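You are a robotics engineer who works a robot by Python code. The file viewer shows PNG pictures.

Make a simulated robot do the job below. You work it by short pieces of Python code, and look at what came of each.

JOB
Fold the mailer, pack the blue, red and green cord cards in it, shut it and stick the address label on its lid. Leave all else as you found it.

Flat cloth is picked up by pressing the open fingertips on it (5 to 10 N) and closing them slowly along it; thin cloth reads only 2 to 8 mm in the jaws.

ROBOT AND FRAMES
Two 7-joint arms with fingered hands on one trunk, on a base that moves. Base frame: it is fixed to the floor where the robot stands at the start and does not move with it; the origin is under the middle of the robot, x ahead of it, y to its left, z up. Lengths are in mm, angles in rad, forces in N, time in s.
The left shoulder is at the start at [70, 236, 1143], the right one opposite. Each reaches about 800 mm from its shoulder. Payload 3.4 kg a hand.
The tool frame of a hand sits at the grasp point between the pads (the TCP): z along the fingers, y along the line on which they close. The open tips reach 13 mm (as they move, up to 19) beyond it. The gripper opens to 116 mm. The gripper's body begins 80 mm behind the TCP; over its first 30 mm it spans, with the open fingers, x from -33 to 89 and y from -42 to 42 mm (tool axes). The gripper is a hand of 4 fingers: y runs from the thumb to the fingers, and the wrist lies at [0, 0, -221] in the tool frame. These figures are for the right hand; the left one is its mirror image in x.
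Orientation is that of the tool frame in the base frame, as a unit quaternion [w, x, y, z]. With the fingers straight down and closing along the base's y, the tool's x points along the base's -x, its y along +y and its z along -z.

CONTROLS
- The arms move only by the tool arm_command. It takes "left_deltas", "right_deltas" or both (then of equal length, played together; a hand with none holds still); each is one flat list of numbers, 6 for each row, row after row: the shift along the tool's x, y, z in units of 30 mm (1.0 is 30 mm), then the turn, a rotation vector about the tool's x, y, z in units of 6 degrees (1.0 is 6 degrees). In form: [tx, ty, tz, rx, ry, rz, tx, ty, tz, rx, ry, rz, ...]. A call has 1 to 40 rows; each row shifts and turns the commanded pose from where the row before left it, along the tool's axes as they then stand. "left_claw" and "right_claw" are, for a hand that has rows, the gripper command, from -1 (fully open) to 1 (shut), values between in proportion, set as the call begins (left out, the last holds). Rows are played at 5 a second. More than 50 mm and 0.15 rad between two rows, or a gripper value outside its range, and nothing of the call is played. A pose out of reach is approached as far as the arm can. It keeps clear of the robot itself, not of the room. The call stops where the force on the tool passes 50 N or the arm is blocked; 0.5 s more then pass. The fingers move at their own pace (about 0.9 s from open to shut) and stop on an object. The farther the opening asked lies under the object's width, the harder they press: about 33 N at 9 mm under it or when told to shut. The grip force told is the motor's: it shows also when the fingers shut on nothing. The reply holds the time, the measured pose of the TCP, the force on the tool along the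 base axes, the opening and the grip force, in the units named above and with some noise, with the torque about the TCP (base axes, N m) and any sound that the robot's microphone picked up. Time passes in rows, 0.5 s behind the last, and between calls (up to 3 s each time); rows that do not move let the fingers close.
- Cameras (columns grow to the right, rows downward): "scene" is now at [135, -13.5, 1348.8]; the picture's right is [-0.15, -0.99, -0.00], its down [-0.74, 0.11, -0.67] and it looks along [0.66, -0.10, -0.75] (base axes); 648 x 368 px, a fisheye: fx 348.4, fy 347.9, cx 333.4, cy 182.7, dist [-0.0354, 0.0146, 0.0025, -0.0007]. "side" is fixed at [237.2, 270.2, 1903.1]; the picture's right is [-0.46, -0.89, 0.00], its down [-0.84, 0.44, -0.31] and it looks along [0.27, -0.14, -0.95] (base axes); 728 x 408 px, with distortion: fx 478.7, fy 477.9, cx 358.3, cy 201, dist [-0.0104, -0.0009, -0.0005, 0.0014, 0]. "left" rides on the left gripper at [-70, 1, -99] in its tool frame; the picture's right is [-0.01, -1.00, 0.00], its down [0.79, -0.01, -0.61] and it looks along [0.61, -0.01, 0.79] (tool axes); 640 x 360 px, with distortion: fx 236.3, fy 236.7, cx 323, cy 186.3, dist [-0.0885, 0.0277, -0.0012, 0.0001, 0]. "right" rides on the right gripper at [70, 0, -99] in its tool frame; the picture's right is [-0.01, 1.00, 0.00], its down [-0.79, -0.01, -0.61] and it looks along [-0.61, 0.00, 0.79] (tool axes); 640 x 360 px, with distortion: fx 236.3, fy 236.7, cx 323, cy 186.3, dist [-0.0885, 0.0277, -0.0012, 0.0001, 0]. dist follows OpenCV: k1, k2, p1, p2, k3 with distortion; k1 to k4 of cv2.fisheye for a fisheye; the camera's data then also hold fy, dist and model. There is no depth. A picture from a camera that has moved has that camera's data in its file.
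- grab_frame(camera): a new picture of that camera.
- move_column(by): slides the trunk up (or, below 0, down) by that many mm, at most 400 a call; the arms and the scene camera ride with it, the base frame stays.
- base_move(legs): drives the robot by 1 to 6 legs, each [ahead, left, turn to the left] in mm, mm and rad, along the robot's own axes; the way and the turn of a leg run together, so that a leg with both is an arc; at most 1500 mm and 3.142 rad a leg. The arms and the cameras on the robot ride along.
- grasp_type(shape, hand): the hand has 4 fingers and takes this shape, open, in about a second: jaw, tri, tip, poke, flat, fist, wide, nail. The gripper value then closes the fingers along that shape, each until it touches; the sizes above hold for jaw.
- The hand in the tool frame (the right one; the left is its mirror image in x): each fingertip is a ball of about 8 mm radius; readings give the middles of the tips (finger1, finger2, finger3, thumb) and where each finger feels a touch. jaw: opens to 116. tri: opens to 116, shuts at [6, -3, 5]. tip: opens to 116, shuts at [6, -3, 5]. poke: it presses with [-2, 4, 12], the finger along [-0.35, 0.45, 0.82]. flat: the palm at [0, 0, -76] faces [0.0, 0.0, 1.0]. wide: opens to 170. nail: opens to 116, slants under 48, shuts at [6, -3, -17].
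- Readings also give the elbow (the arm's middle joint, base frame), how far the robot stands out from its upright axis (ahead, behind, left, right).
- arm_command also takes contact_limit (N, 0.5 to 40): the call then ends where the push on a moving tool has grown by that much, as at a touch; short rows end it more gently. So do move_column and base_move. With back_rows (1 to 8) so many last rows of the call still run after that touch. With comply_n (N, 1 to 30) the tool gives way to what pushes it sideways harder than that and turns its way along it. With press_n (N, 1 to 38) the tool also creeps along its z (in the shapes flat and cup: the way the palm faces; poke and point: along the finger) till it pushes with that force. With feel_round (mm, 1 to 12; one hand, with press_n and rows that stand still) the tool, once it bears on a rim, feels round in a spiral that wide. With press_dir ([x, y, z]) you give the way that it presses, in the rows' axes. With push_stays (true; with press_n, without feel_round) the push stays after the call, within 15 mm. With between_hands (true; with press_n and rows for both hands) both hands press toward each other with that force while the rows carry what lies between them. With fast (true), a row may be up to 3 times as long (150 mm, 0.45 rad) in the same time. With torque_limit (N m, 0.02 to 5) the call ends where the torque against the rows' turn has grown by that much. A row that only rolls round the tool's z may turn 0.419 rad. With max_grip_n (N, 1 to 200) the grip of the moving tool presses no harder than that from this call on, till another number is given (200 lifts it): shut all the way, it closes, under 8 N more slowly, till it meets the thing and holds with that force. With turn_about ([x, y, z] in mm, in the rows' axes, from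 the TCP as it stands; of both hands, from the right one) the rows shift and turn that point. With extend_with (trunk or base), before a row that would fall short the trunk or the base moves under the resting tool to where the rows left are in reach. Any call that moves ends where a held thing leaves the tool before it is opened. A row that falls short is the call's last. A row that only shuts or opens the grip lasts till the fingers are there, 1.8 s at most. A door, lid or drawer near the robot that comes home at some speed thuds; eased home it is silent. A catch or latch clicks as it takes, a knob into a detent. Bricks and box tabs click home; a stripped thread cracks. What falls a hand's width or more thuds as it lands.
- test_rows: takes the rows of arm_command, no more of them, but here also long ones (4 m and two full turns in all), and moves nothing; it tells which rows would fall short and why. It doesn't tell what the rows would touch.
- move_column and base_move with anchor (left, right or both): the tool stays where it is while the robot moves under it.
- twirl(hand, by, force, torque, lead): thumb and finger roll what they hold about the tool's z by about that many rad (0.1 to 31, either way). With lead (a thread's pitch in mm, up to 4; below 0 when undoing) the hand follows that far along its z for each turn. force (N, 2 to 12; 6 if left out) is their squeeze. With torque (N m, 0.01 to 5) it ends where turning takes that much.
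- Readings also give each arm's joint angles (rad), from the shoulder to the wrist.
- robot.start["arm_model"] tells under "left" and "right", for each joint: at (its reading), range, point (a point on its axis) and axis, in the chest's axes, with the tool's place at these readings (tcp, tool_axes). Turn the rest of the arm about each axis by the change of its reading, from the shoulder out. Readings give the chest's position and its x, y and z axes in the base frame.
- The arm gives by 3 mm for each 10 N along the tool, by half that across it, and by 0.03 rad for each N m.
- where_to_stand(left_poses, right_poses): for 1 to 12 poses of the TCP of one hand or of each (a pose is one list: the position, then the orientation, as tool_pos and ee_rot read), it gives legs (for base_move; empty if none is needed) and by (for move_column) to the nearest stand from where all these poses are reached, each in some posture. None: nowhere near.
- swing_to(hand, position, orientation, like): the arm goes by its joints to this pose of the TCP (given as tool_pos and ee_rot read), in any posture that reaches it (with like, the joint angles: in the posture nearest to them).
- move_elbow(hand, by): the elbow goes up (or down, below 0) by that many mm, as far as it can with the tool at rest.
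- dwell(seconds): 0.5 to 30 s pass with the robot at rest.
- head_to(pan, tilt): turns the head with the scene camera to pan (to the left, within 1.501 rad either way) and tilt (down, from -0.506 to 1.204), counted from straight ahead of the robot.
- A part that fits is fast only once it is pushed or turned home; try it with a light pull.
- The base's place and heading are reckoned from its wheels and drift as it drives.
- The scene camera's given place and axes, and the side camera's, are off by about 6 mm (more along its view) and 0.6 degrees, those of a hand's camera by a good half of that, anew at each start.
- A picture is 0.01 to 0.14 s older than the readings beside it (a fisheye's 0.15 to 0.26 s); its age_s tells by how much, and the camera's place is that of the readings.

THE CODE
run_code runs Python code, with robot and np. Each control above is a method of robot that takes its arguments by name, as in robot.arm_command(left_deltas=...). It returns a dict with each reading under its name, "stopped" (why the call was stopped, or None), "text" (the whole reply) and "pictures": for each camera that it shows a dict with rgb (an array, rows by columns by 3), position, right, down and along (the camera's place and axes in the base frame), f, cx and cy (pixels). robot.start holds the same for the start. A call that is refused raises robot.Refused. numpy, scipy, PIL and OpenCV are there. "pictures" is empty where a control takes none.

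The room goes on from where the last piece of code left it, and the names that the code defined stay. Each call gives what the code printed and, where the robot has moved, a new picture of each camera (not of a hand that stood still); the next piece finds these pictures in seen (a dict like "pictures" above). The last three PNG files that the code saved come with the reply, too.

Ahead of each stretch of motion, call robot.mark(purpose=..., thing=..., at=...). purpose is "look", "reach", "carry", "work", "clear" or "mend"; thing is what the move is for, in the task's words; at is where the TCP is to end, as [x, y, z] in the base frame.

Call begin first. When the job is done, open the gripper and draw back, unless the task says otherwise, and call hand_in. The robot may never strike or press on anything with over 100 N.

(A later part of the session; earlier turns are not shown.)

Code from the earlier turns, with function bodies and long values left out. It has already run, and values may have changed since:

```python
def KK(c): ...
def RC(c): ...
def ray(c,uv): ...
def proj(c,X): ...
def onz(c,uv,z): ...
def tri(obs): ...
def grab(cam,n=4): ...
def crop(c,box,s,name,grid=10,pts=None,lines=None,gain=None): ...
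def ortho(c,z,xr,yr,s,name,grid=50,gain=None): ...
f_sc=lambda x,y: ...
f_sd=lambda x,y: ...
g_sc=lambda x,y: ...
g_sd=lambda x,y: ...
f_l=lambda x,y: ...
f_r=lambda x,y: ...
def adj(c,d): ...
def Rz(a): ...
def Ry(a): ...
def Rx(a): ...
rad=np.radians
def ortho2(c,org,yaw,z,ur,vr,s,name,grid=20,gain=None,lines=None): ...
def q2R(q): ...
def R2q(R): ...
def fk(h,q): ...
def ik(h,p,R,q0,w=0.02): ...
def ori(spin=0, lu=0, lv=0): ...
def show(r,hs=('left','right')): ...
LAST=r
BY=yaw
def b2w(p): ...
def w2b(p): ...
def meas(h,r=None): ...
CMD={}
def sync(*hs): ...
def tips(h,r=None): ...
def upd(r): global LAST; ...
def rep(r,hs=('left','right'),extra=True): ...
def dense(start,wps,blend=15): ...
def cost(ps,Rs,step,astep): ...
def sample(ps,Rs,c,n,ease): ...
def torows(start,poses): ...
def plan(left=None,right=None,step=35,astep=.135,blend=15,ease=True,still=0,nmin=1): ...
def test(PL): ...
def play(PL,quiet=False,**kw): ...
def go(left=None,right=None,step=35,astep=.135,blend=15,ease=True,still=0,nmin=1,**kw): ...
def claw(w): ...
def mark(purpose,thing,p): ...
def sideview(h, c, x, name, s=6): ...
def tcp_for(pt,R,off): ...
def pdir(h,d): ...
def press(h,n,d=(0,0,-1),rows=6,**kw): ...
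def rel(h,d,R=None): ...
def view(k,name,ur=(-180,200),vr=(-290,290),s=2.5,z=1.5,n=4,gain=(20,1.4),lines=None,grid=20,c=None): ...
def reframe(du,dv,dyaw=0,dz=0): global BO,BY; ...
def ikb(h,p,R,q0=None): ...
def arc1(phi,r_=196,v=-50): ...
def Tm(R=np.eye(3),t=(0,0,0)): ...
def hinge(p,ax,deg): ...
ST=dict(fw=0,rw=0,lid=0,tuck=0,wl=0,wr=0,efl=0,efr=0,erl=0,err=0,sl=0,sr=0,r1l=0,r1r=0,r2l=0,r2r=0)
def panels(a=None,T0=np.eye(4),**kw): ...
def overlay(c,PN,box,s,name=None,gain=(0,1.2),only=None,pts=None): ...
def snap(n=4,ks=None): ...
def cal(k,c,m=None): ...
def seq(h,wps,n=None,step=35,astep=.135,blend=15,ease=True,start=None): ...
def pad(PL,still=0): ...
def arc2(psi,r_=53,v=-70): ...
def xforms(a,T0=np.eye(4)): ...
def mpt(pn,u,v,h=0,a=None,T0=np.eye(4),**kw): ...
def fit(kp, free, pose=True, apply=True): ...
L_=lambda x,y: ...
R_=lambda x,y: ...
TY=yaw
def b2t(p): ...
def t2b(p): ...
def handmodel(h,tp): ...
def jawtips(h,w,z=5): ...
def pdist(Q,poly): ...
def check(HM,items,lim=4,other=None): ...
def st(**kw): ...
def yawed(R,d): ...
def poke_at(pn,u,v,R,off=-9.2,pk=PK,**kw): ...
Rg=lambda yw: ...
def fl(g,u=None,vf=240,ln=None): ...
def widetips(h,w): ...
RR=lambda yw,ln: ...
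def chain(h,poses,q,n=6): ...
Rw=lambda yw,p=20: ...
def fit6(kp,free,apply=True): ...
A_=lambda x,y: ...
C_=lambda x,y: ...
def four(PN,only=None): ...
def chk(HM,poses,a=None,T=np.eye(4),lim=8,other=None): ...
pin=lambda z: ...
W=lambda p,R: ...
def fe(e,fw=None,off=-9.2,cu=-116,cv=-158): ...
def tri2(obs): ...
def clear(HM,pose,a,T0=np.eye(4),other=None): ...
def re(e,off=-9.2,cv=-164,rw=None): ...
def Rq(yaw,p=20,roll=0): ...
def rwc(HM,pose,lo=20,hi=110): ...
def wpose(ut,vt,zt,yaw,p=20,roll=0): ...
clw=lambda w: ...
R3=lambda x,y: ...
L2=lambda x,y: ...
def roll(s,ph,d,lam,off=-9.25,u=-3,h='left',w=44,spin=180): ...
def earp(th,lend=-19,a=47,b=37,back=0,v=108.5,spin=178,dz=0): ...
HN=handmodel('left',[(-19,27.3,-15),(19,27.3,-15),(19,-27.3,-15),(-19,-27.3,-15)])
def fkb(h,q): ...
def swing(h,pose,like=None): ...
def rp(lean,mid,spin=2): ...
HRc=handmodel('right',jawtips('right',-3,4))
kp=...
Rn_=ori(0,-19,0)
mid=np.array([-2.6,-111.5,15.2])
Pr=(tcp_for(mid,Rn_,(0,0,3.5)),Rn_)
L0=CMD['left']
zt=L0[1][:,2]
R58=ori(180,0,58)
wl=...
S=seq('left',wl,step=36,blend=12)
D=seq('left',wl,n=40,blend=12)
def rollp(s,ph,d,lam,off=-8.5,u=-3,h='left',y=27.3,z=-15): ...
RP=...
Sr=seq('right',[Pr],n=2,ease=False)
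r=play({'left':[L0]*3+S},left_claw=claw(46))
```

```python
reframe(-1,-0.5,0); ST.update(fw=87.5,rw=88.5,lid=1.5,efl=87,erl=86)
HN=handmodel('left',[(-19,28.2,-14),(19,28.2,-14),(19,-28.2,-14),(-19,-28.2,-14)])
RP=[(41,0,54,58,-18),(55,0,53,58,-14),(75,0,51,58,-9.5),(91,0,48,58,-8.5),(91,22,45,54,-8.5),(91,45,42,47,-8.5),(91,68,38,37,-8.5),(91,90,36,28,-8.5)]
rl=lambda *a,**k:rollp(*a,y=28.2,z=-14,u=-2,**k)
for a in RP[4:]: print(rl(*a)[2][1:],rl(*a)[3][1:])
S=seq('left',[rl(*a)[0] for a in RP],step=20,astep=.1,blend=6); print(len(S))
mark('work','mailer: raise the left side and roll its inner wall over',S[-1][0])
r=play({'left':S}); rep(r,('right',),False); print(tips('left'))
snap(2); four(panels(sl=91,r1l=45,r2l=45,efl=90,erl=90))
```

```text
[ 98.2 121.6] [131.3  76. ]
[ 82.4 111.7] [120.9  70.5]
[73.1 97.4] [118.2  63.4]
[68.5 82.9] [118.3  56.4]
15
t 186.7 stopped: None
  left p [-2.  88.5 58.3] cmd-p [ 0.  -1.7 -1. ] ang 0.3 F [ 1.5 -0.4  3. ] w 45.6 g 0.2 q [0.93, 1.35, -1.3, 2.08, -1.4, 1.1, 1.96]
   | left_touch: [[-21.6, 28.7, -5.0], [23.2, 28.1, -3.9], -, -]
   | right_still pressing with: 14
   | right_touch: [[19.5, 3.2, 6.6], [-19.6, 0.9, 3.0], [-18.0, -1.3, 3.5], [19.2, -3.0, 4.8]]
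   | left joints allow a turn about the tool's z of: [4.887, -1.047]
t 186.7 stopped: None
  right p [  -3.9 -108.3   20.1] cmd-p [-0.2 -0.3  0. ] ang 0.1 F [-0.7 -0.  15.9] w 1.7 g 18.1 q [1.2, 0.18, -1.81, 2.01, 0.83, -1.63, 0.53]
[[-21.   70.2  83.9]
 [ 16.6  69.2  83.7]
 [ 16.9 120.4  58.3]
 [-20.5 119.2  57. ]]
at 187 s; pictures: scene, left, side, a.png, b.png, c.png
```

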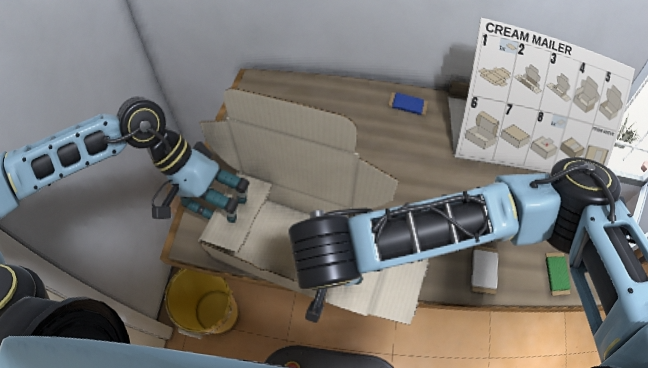

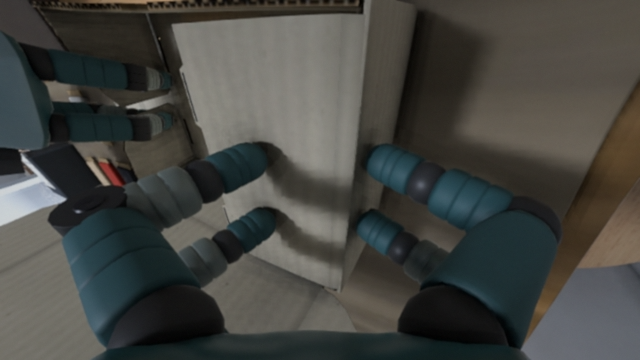

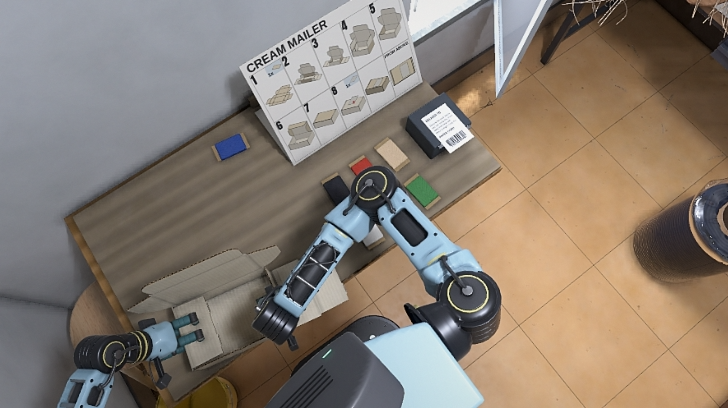

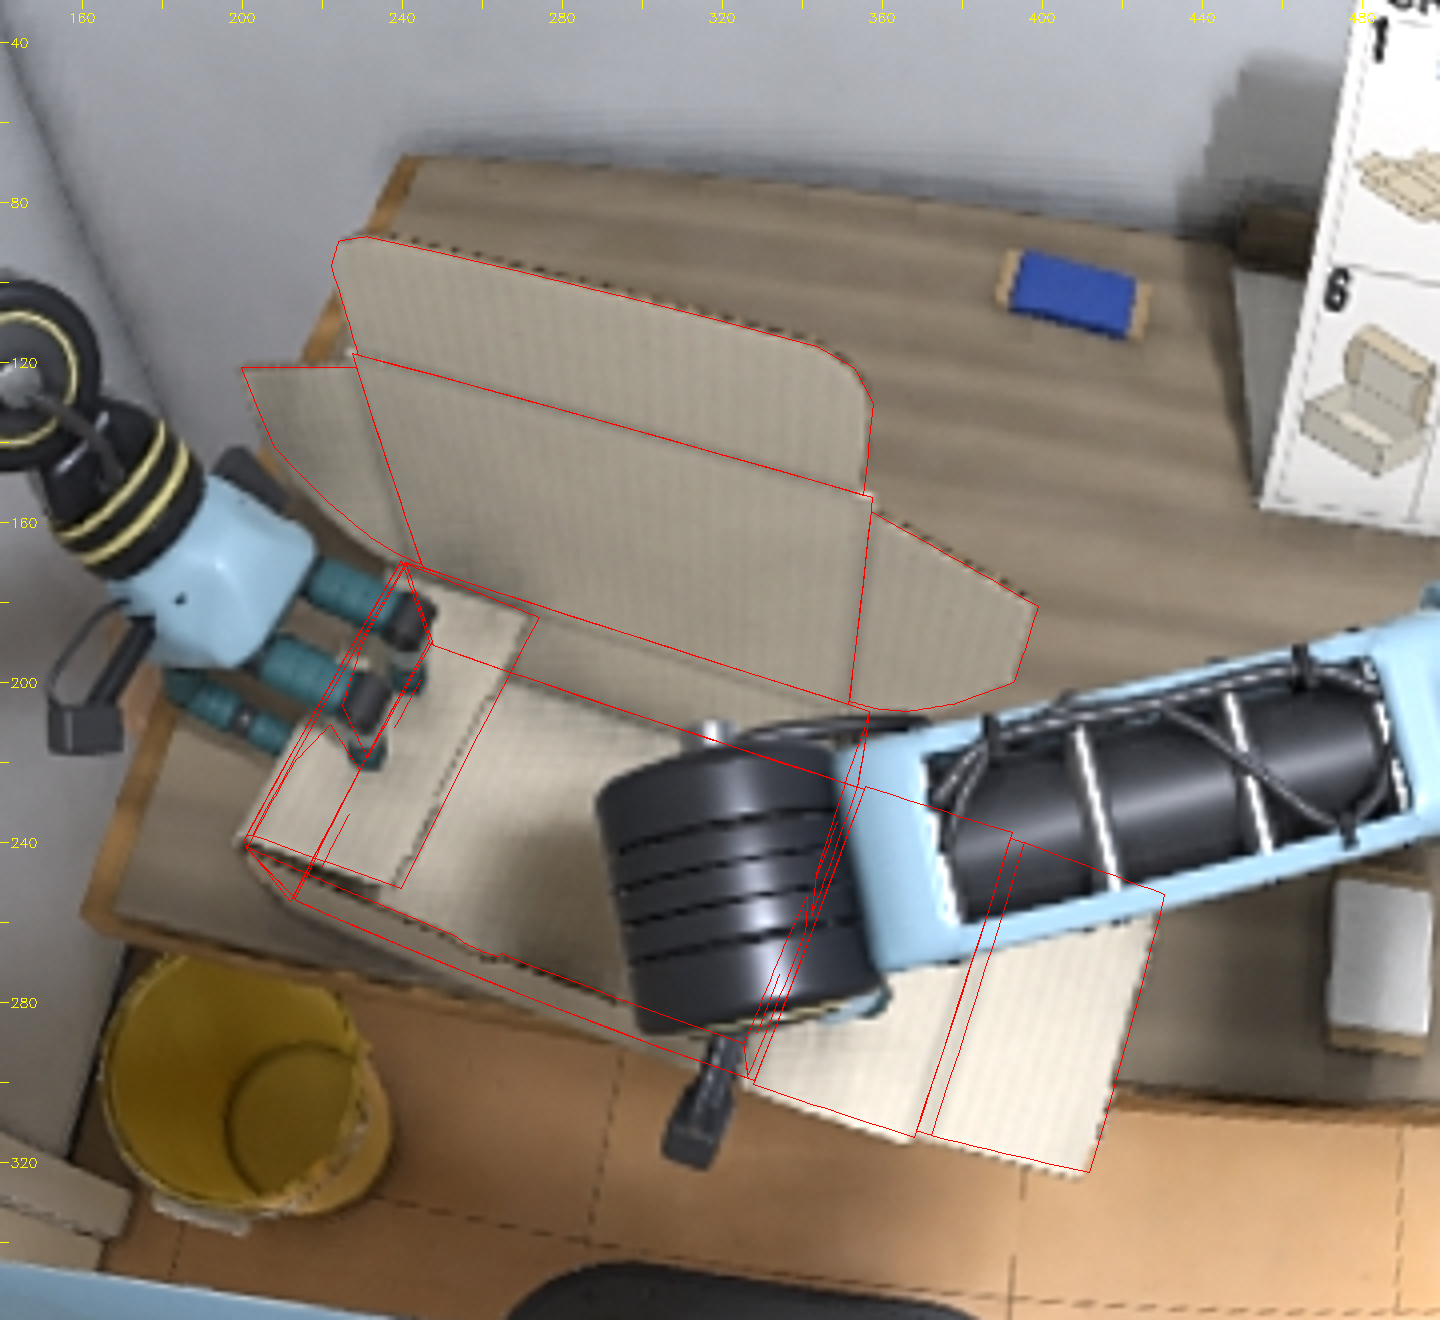

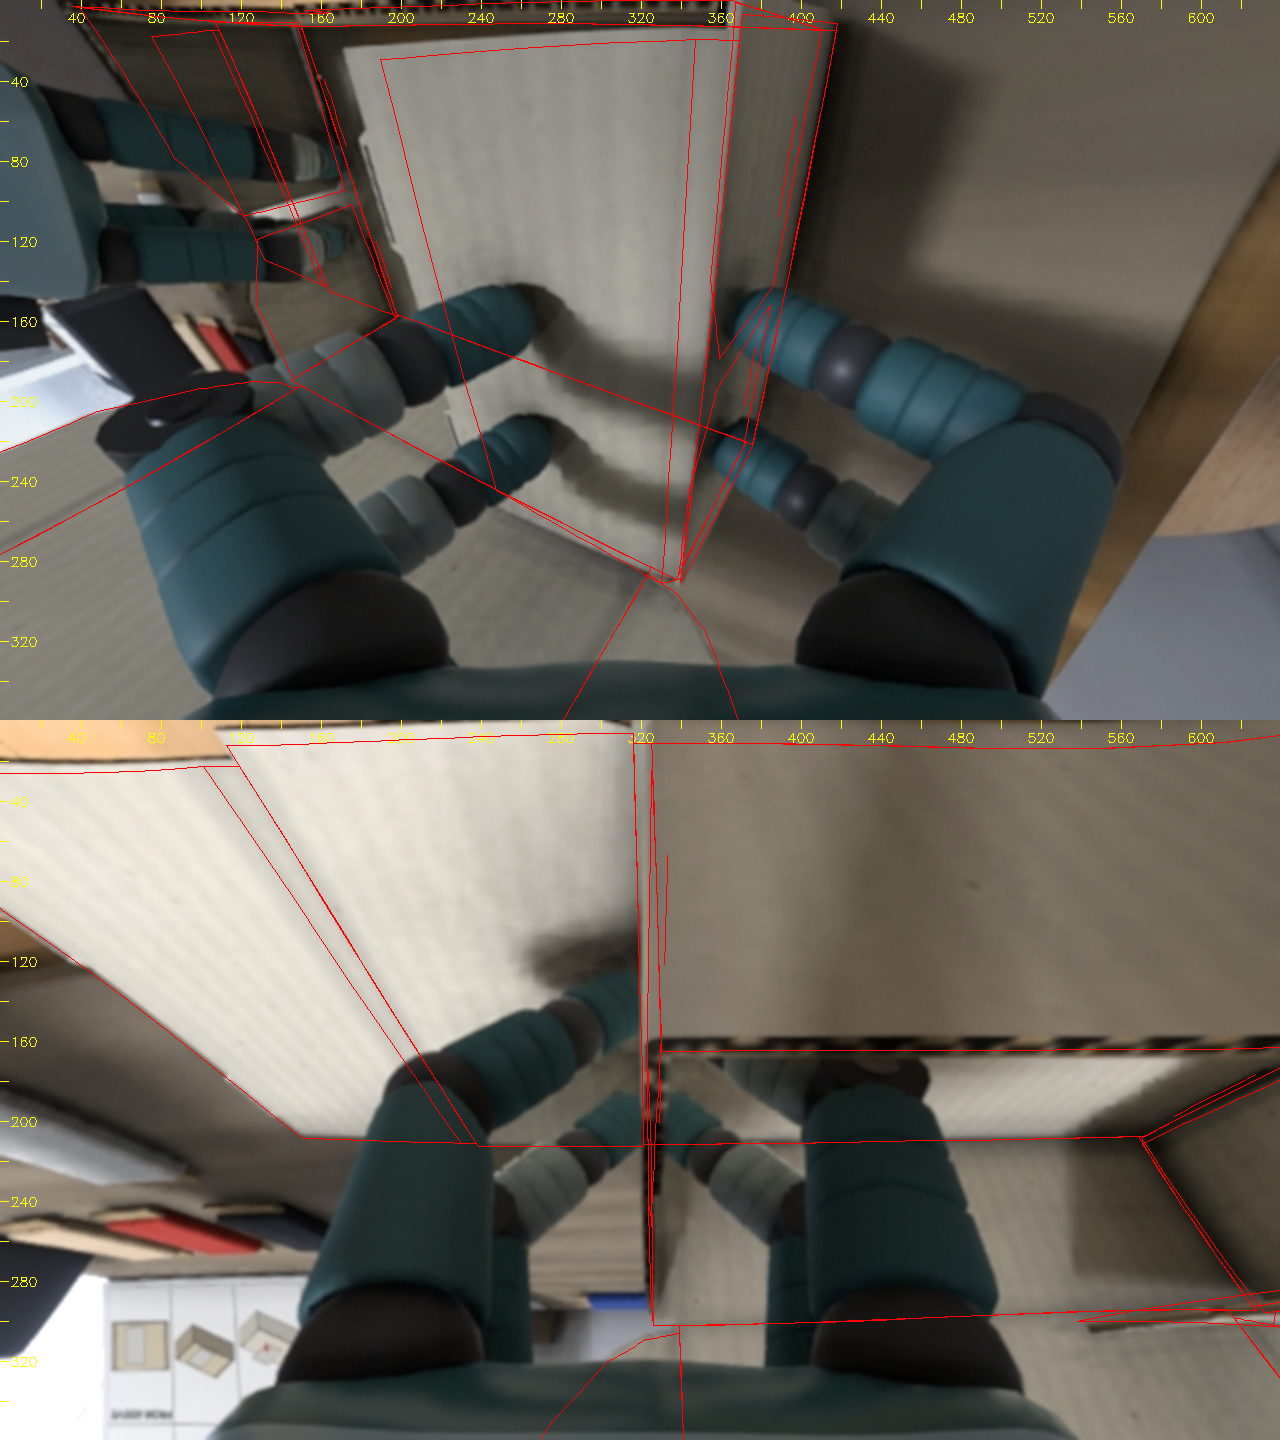

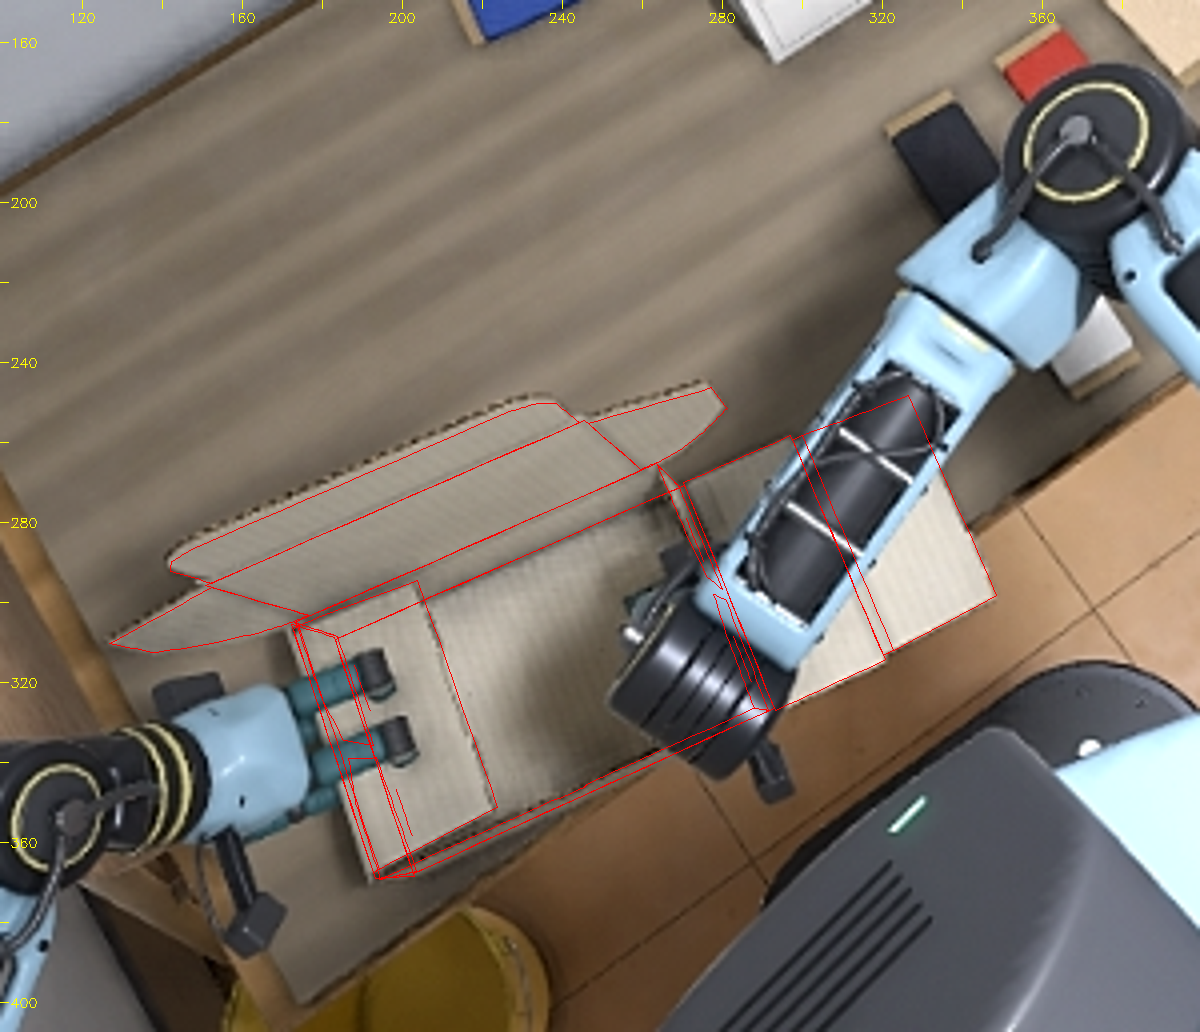

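```python
RP=[(91,102,38,23,-8.5),(91,114,41,17,-8.5),(91,127,46,10,-8.5),(91,139,52,5,-8.5)]
for a in RP: print(rl(*a)[0][0],rl(*a)[2][1:],rl(*a)[3][1:])
S=seq('left',[rl(*a)[0] for a in RP],n=7,blend=3,ease=False); chk(HN,S[-1:],a=rl(*RP[-1])[1],lim=12)
r=play({'left':S},contact_limit=12); rep(r,('right',),False); print(tips('left'))
snap(2); four(panels(sl=91,r1l=69,r2l=69,efl=90,erl=90))
```

```text
[-2.  85.7 50.3] [65.2 74.2] [117.1  52.2]
[-2.  85.9 42.7] [63.  64.3] [117.   47.8]
[-2.  87.3 33. ] [61.9 51.7] [117.5  41.9]
[-2.  90.1 21.9] [63.2 38.3] [119.4  33.4]
  f0t-r2l -1@0; f1t-r2l -1@0; f2t-sl 0@0; f3t-sl 0@0; f2t-erl 3@0; f3t-efl 3@0
t 188.9 stopped: None
  left p [-3.3 90.8 22.6] cmd-p [ 1.3 -0.7 -0.7] ang 0.3 F [-0.2 -1.   3. ] w 45.9 g 0.0 q [0.96, 1.17, -1.39, 2.16, -1.92, 1.33, 2.38]
   | left_touch: [[-18.8, 22.6, -9.8], [18.8, 21.9, -10.0], -, -]
   | right_still pressing with: 14
   | right_touch: [[19.3, 3.0, 5.8], [-18.9, 1.0, 2.6], [-18.3, -1.5, 2.9], [19.5, -1.8, 6.2]]
   | left joints allow a turn about the tool's z of: [5.411, -0.524]
t 188.9 stopped: None
  right p [  -3.9 -108.3   20.1] cmd-p [-0.2 -0.3  0. ] ang 0.2 F [ 0.1 -0.3 14.7] w 1.7 g 18.1 q [1.2, 0.18, -1.81, 2.01, 0.83, -1.63, 0.53]
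[[-22.4  64.1  39. ]
 [ 15.2  64.5  39.1]
 [ 15.7 120.6  34. ]
 [-21.5 119.7  33.4]]
at 189 s; pictures: scene, left, side, a.png, b.png, c.png
```

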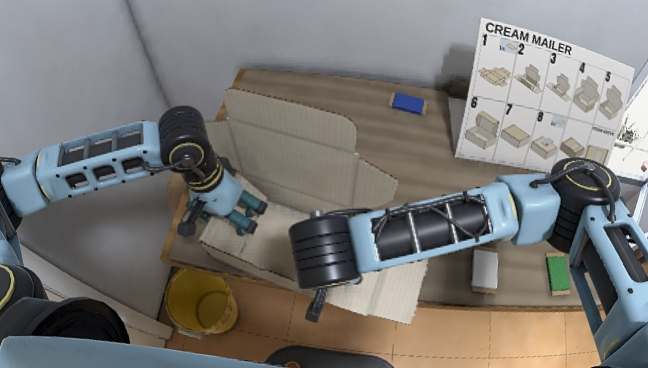

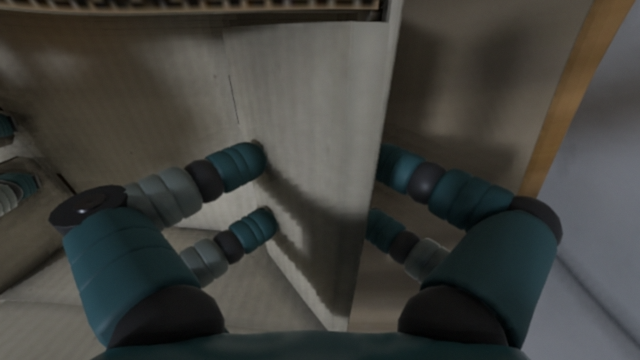

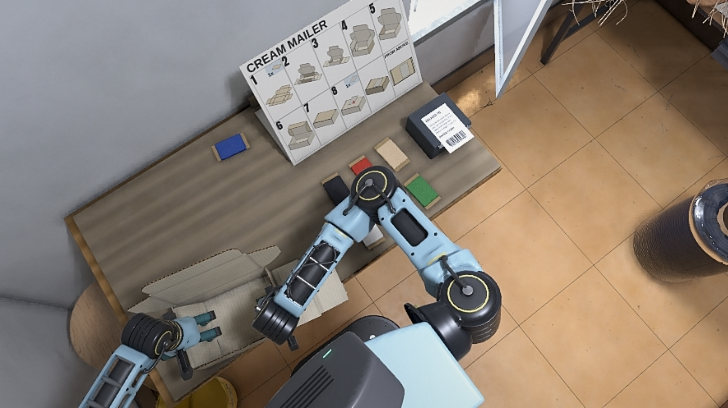

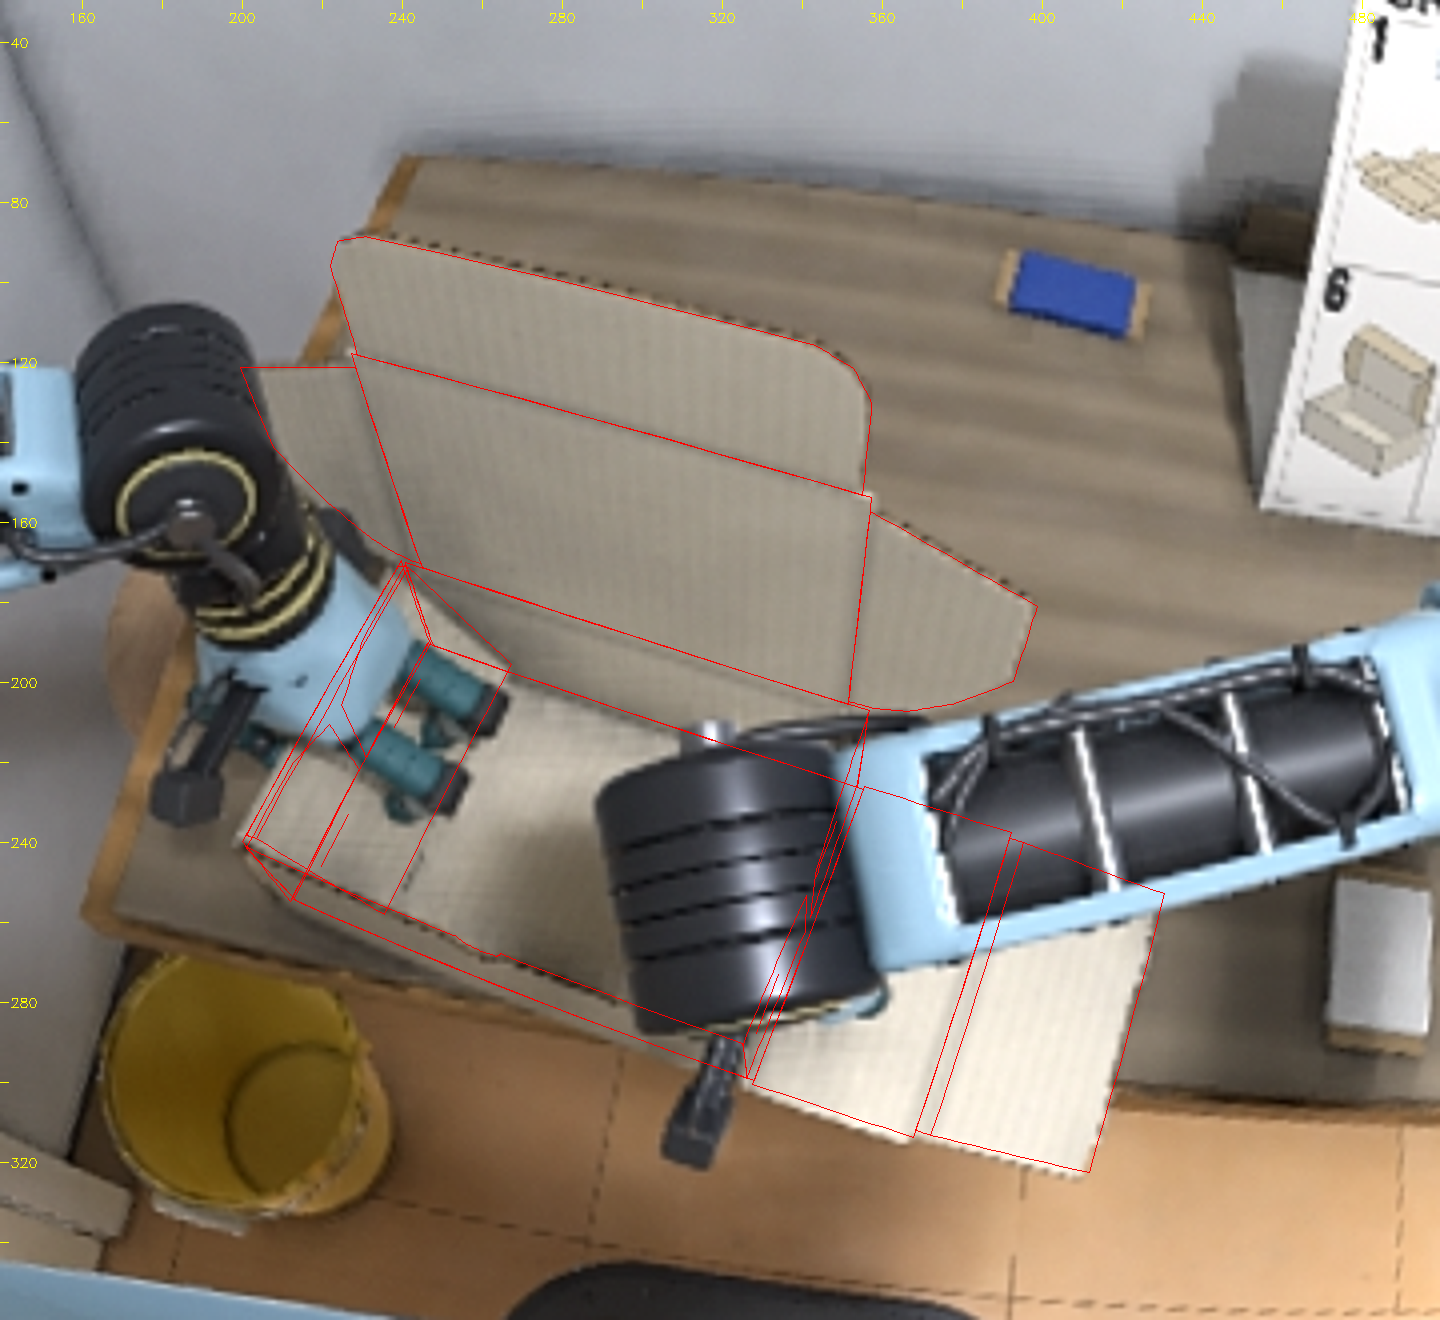

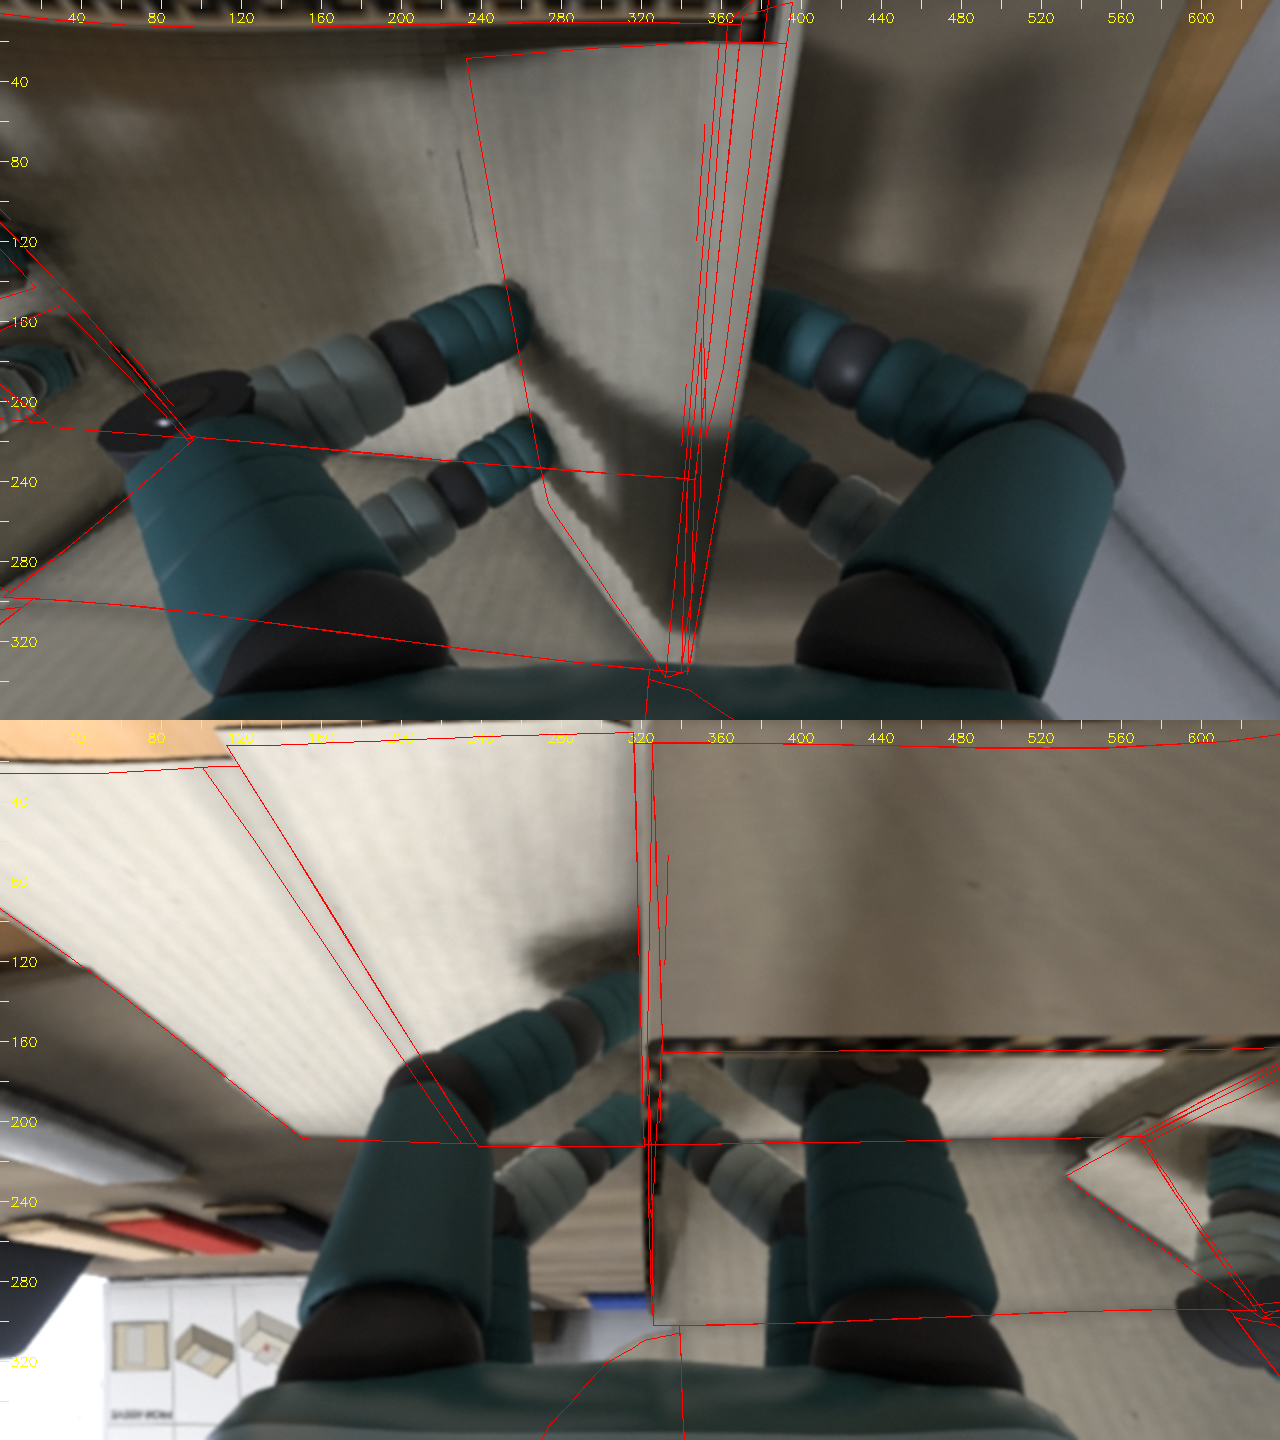

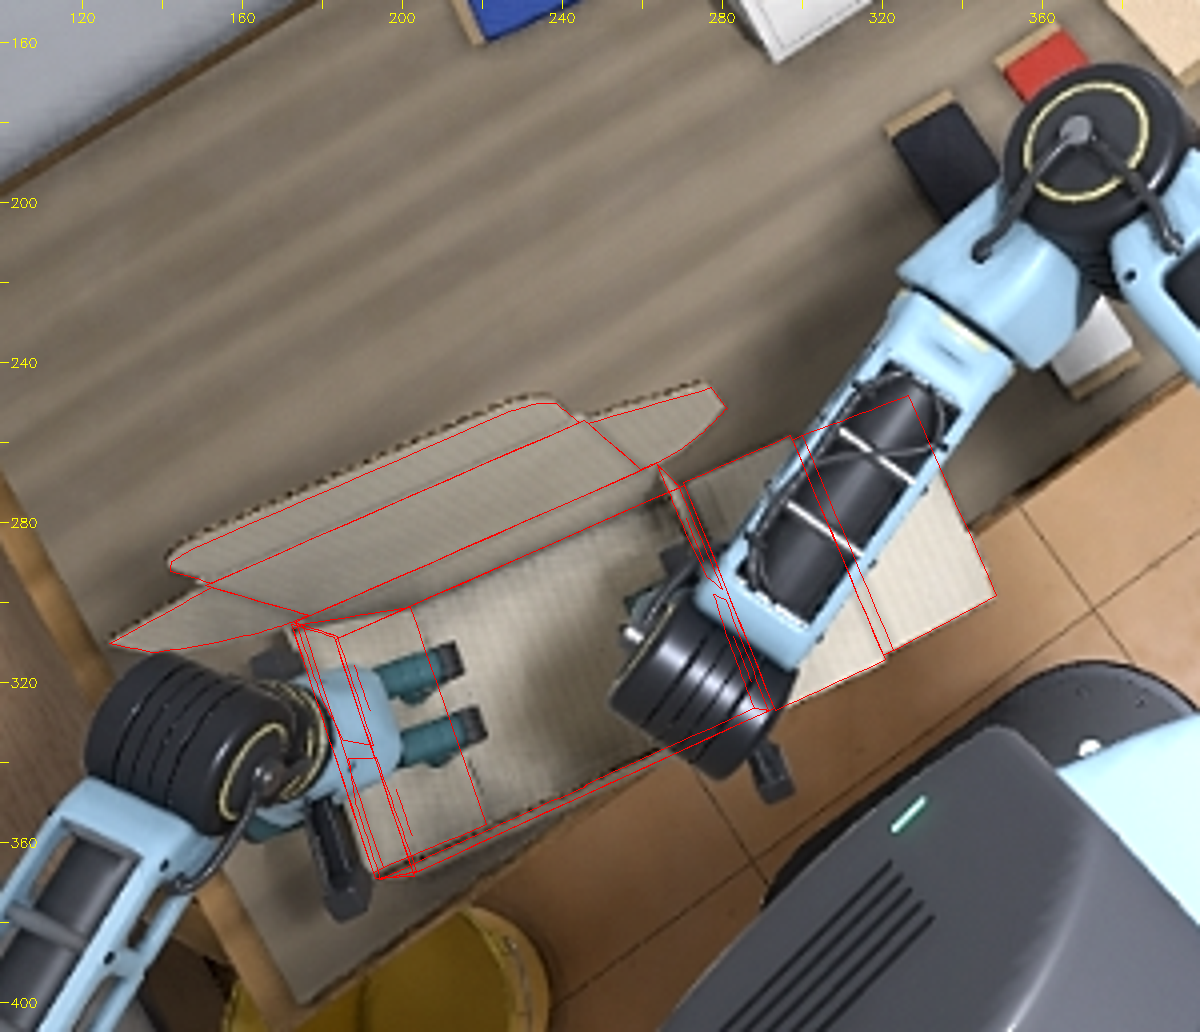

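```python
wl=[((-2,94.5,13.5),ori(180,0,3)),((-2,100,7),ori(180,0,1.5)),((-2,106.5,1),ori(180,0,0))]
S=seq('left',wl,n=8,blend=2,ease=False); print(np.array([p for p,_ in S]))
mark('work','mailer: press the left inner wall out against the ears',S[-1][0])
r=play({'left':S+S[-1:]*2},left_claw=1,max_grip_n=24); rep(r,('right',),False); print(tips('left'),np.array(LAST['left_fingertips']))
snap(2); four(panels(sl=90,r1l=88,r2l=90,efl=90,erl=90))
```

```text
[[ -2.   91.7  18.9]
 [ -2.   93.2  16. ]
 [ -2.   95.   13.1]
 [ -2.   97.1  10.5]
 [ -2.   99.3   8. ]
 [ -2.  101.6   5.6]
 [ -2.  104.    3.3]
 [ -2.  106.5   1. ]]
t 191.5 stopped: None
  left p [ -2.  103.1   4.8] cmd-p [ 0.   3.4 -3.8] ang 0.5 F [-1.1 -7.4  5.7] w 21.9 g 17.2 q [0.95, 1.13, -1.42, 2.13, -2.02, 1.36, 2.4]
   | left_mean force: [-1.52, -7.28, 6.75]
   | left_touch: [[-18.9, 15.0, -18.3], [18.2, 15.4, -18.0], [19.0, -9.3, -21.2], [-19.4, -10.0, -20.7]]
   | right_mean force: [0.56, 1.24, 14.88]
   | right_still pressing with: 14
   | right_touch: [[19.5, 4.5, 6.9], [-19.4, 0.5, 3.2], [-18.2, -3.2, 3.5], [18.6, -0.9, 5.9]]
   | left joints allow a turn about the tool's z of: [5.411, -0.524]
t 191.5 stopped: None
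  right p [  -3.9 -108.5   20.2] cmd-p [-0.2 -0.1 -0.1] ang 0.4 F [-0.5  0.7 15. ] w 1.6 g 17.9 q [1.2, 0.18, -1.81, 2.01, 0.83, -1.62, 0.53]
[[-21.2  83.2  24.8]
 [ 16.7  82.7  25.4]
 [ 17.  118.3  25.1]
 [-20.7 118.8  24.6]] [[-19.   20.  -20.2]
 [ 18.9  20.2 -20.6]
 [ 19.  -15.4 -20.2]
 [-18.7 -15.6 -19.8]]
at 192 s; pictures: scene, left, side, a.png, b.png, c.png
```

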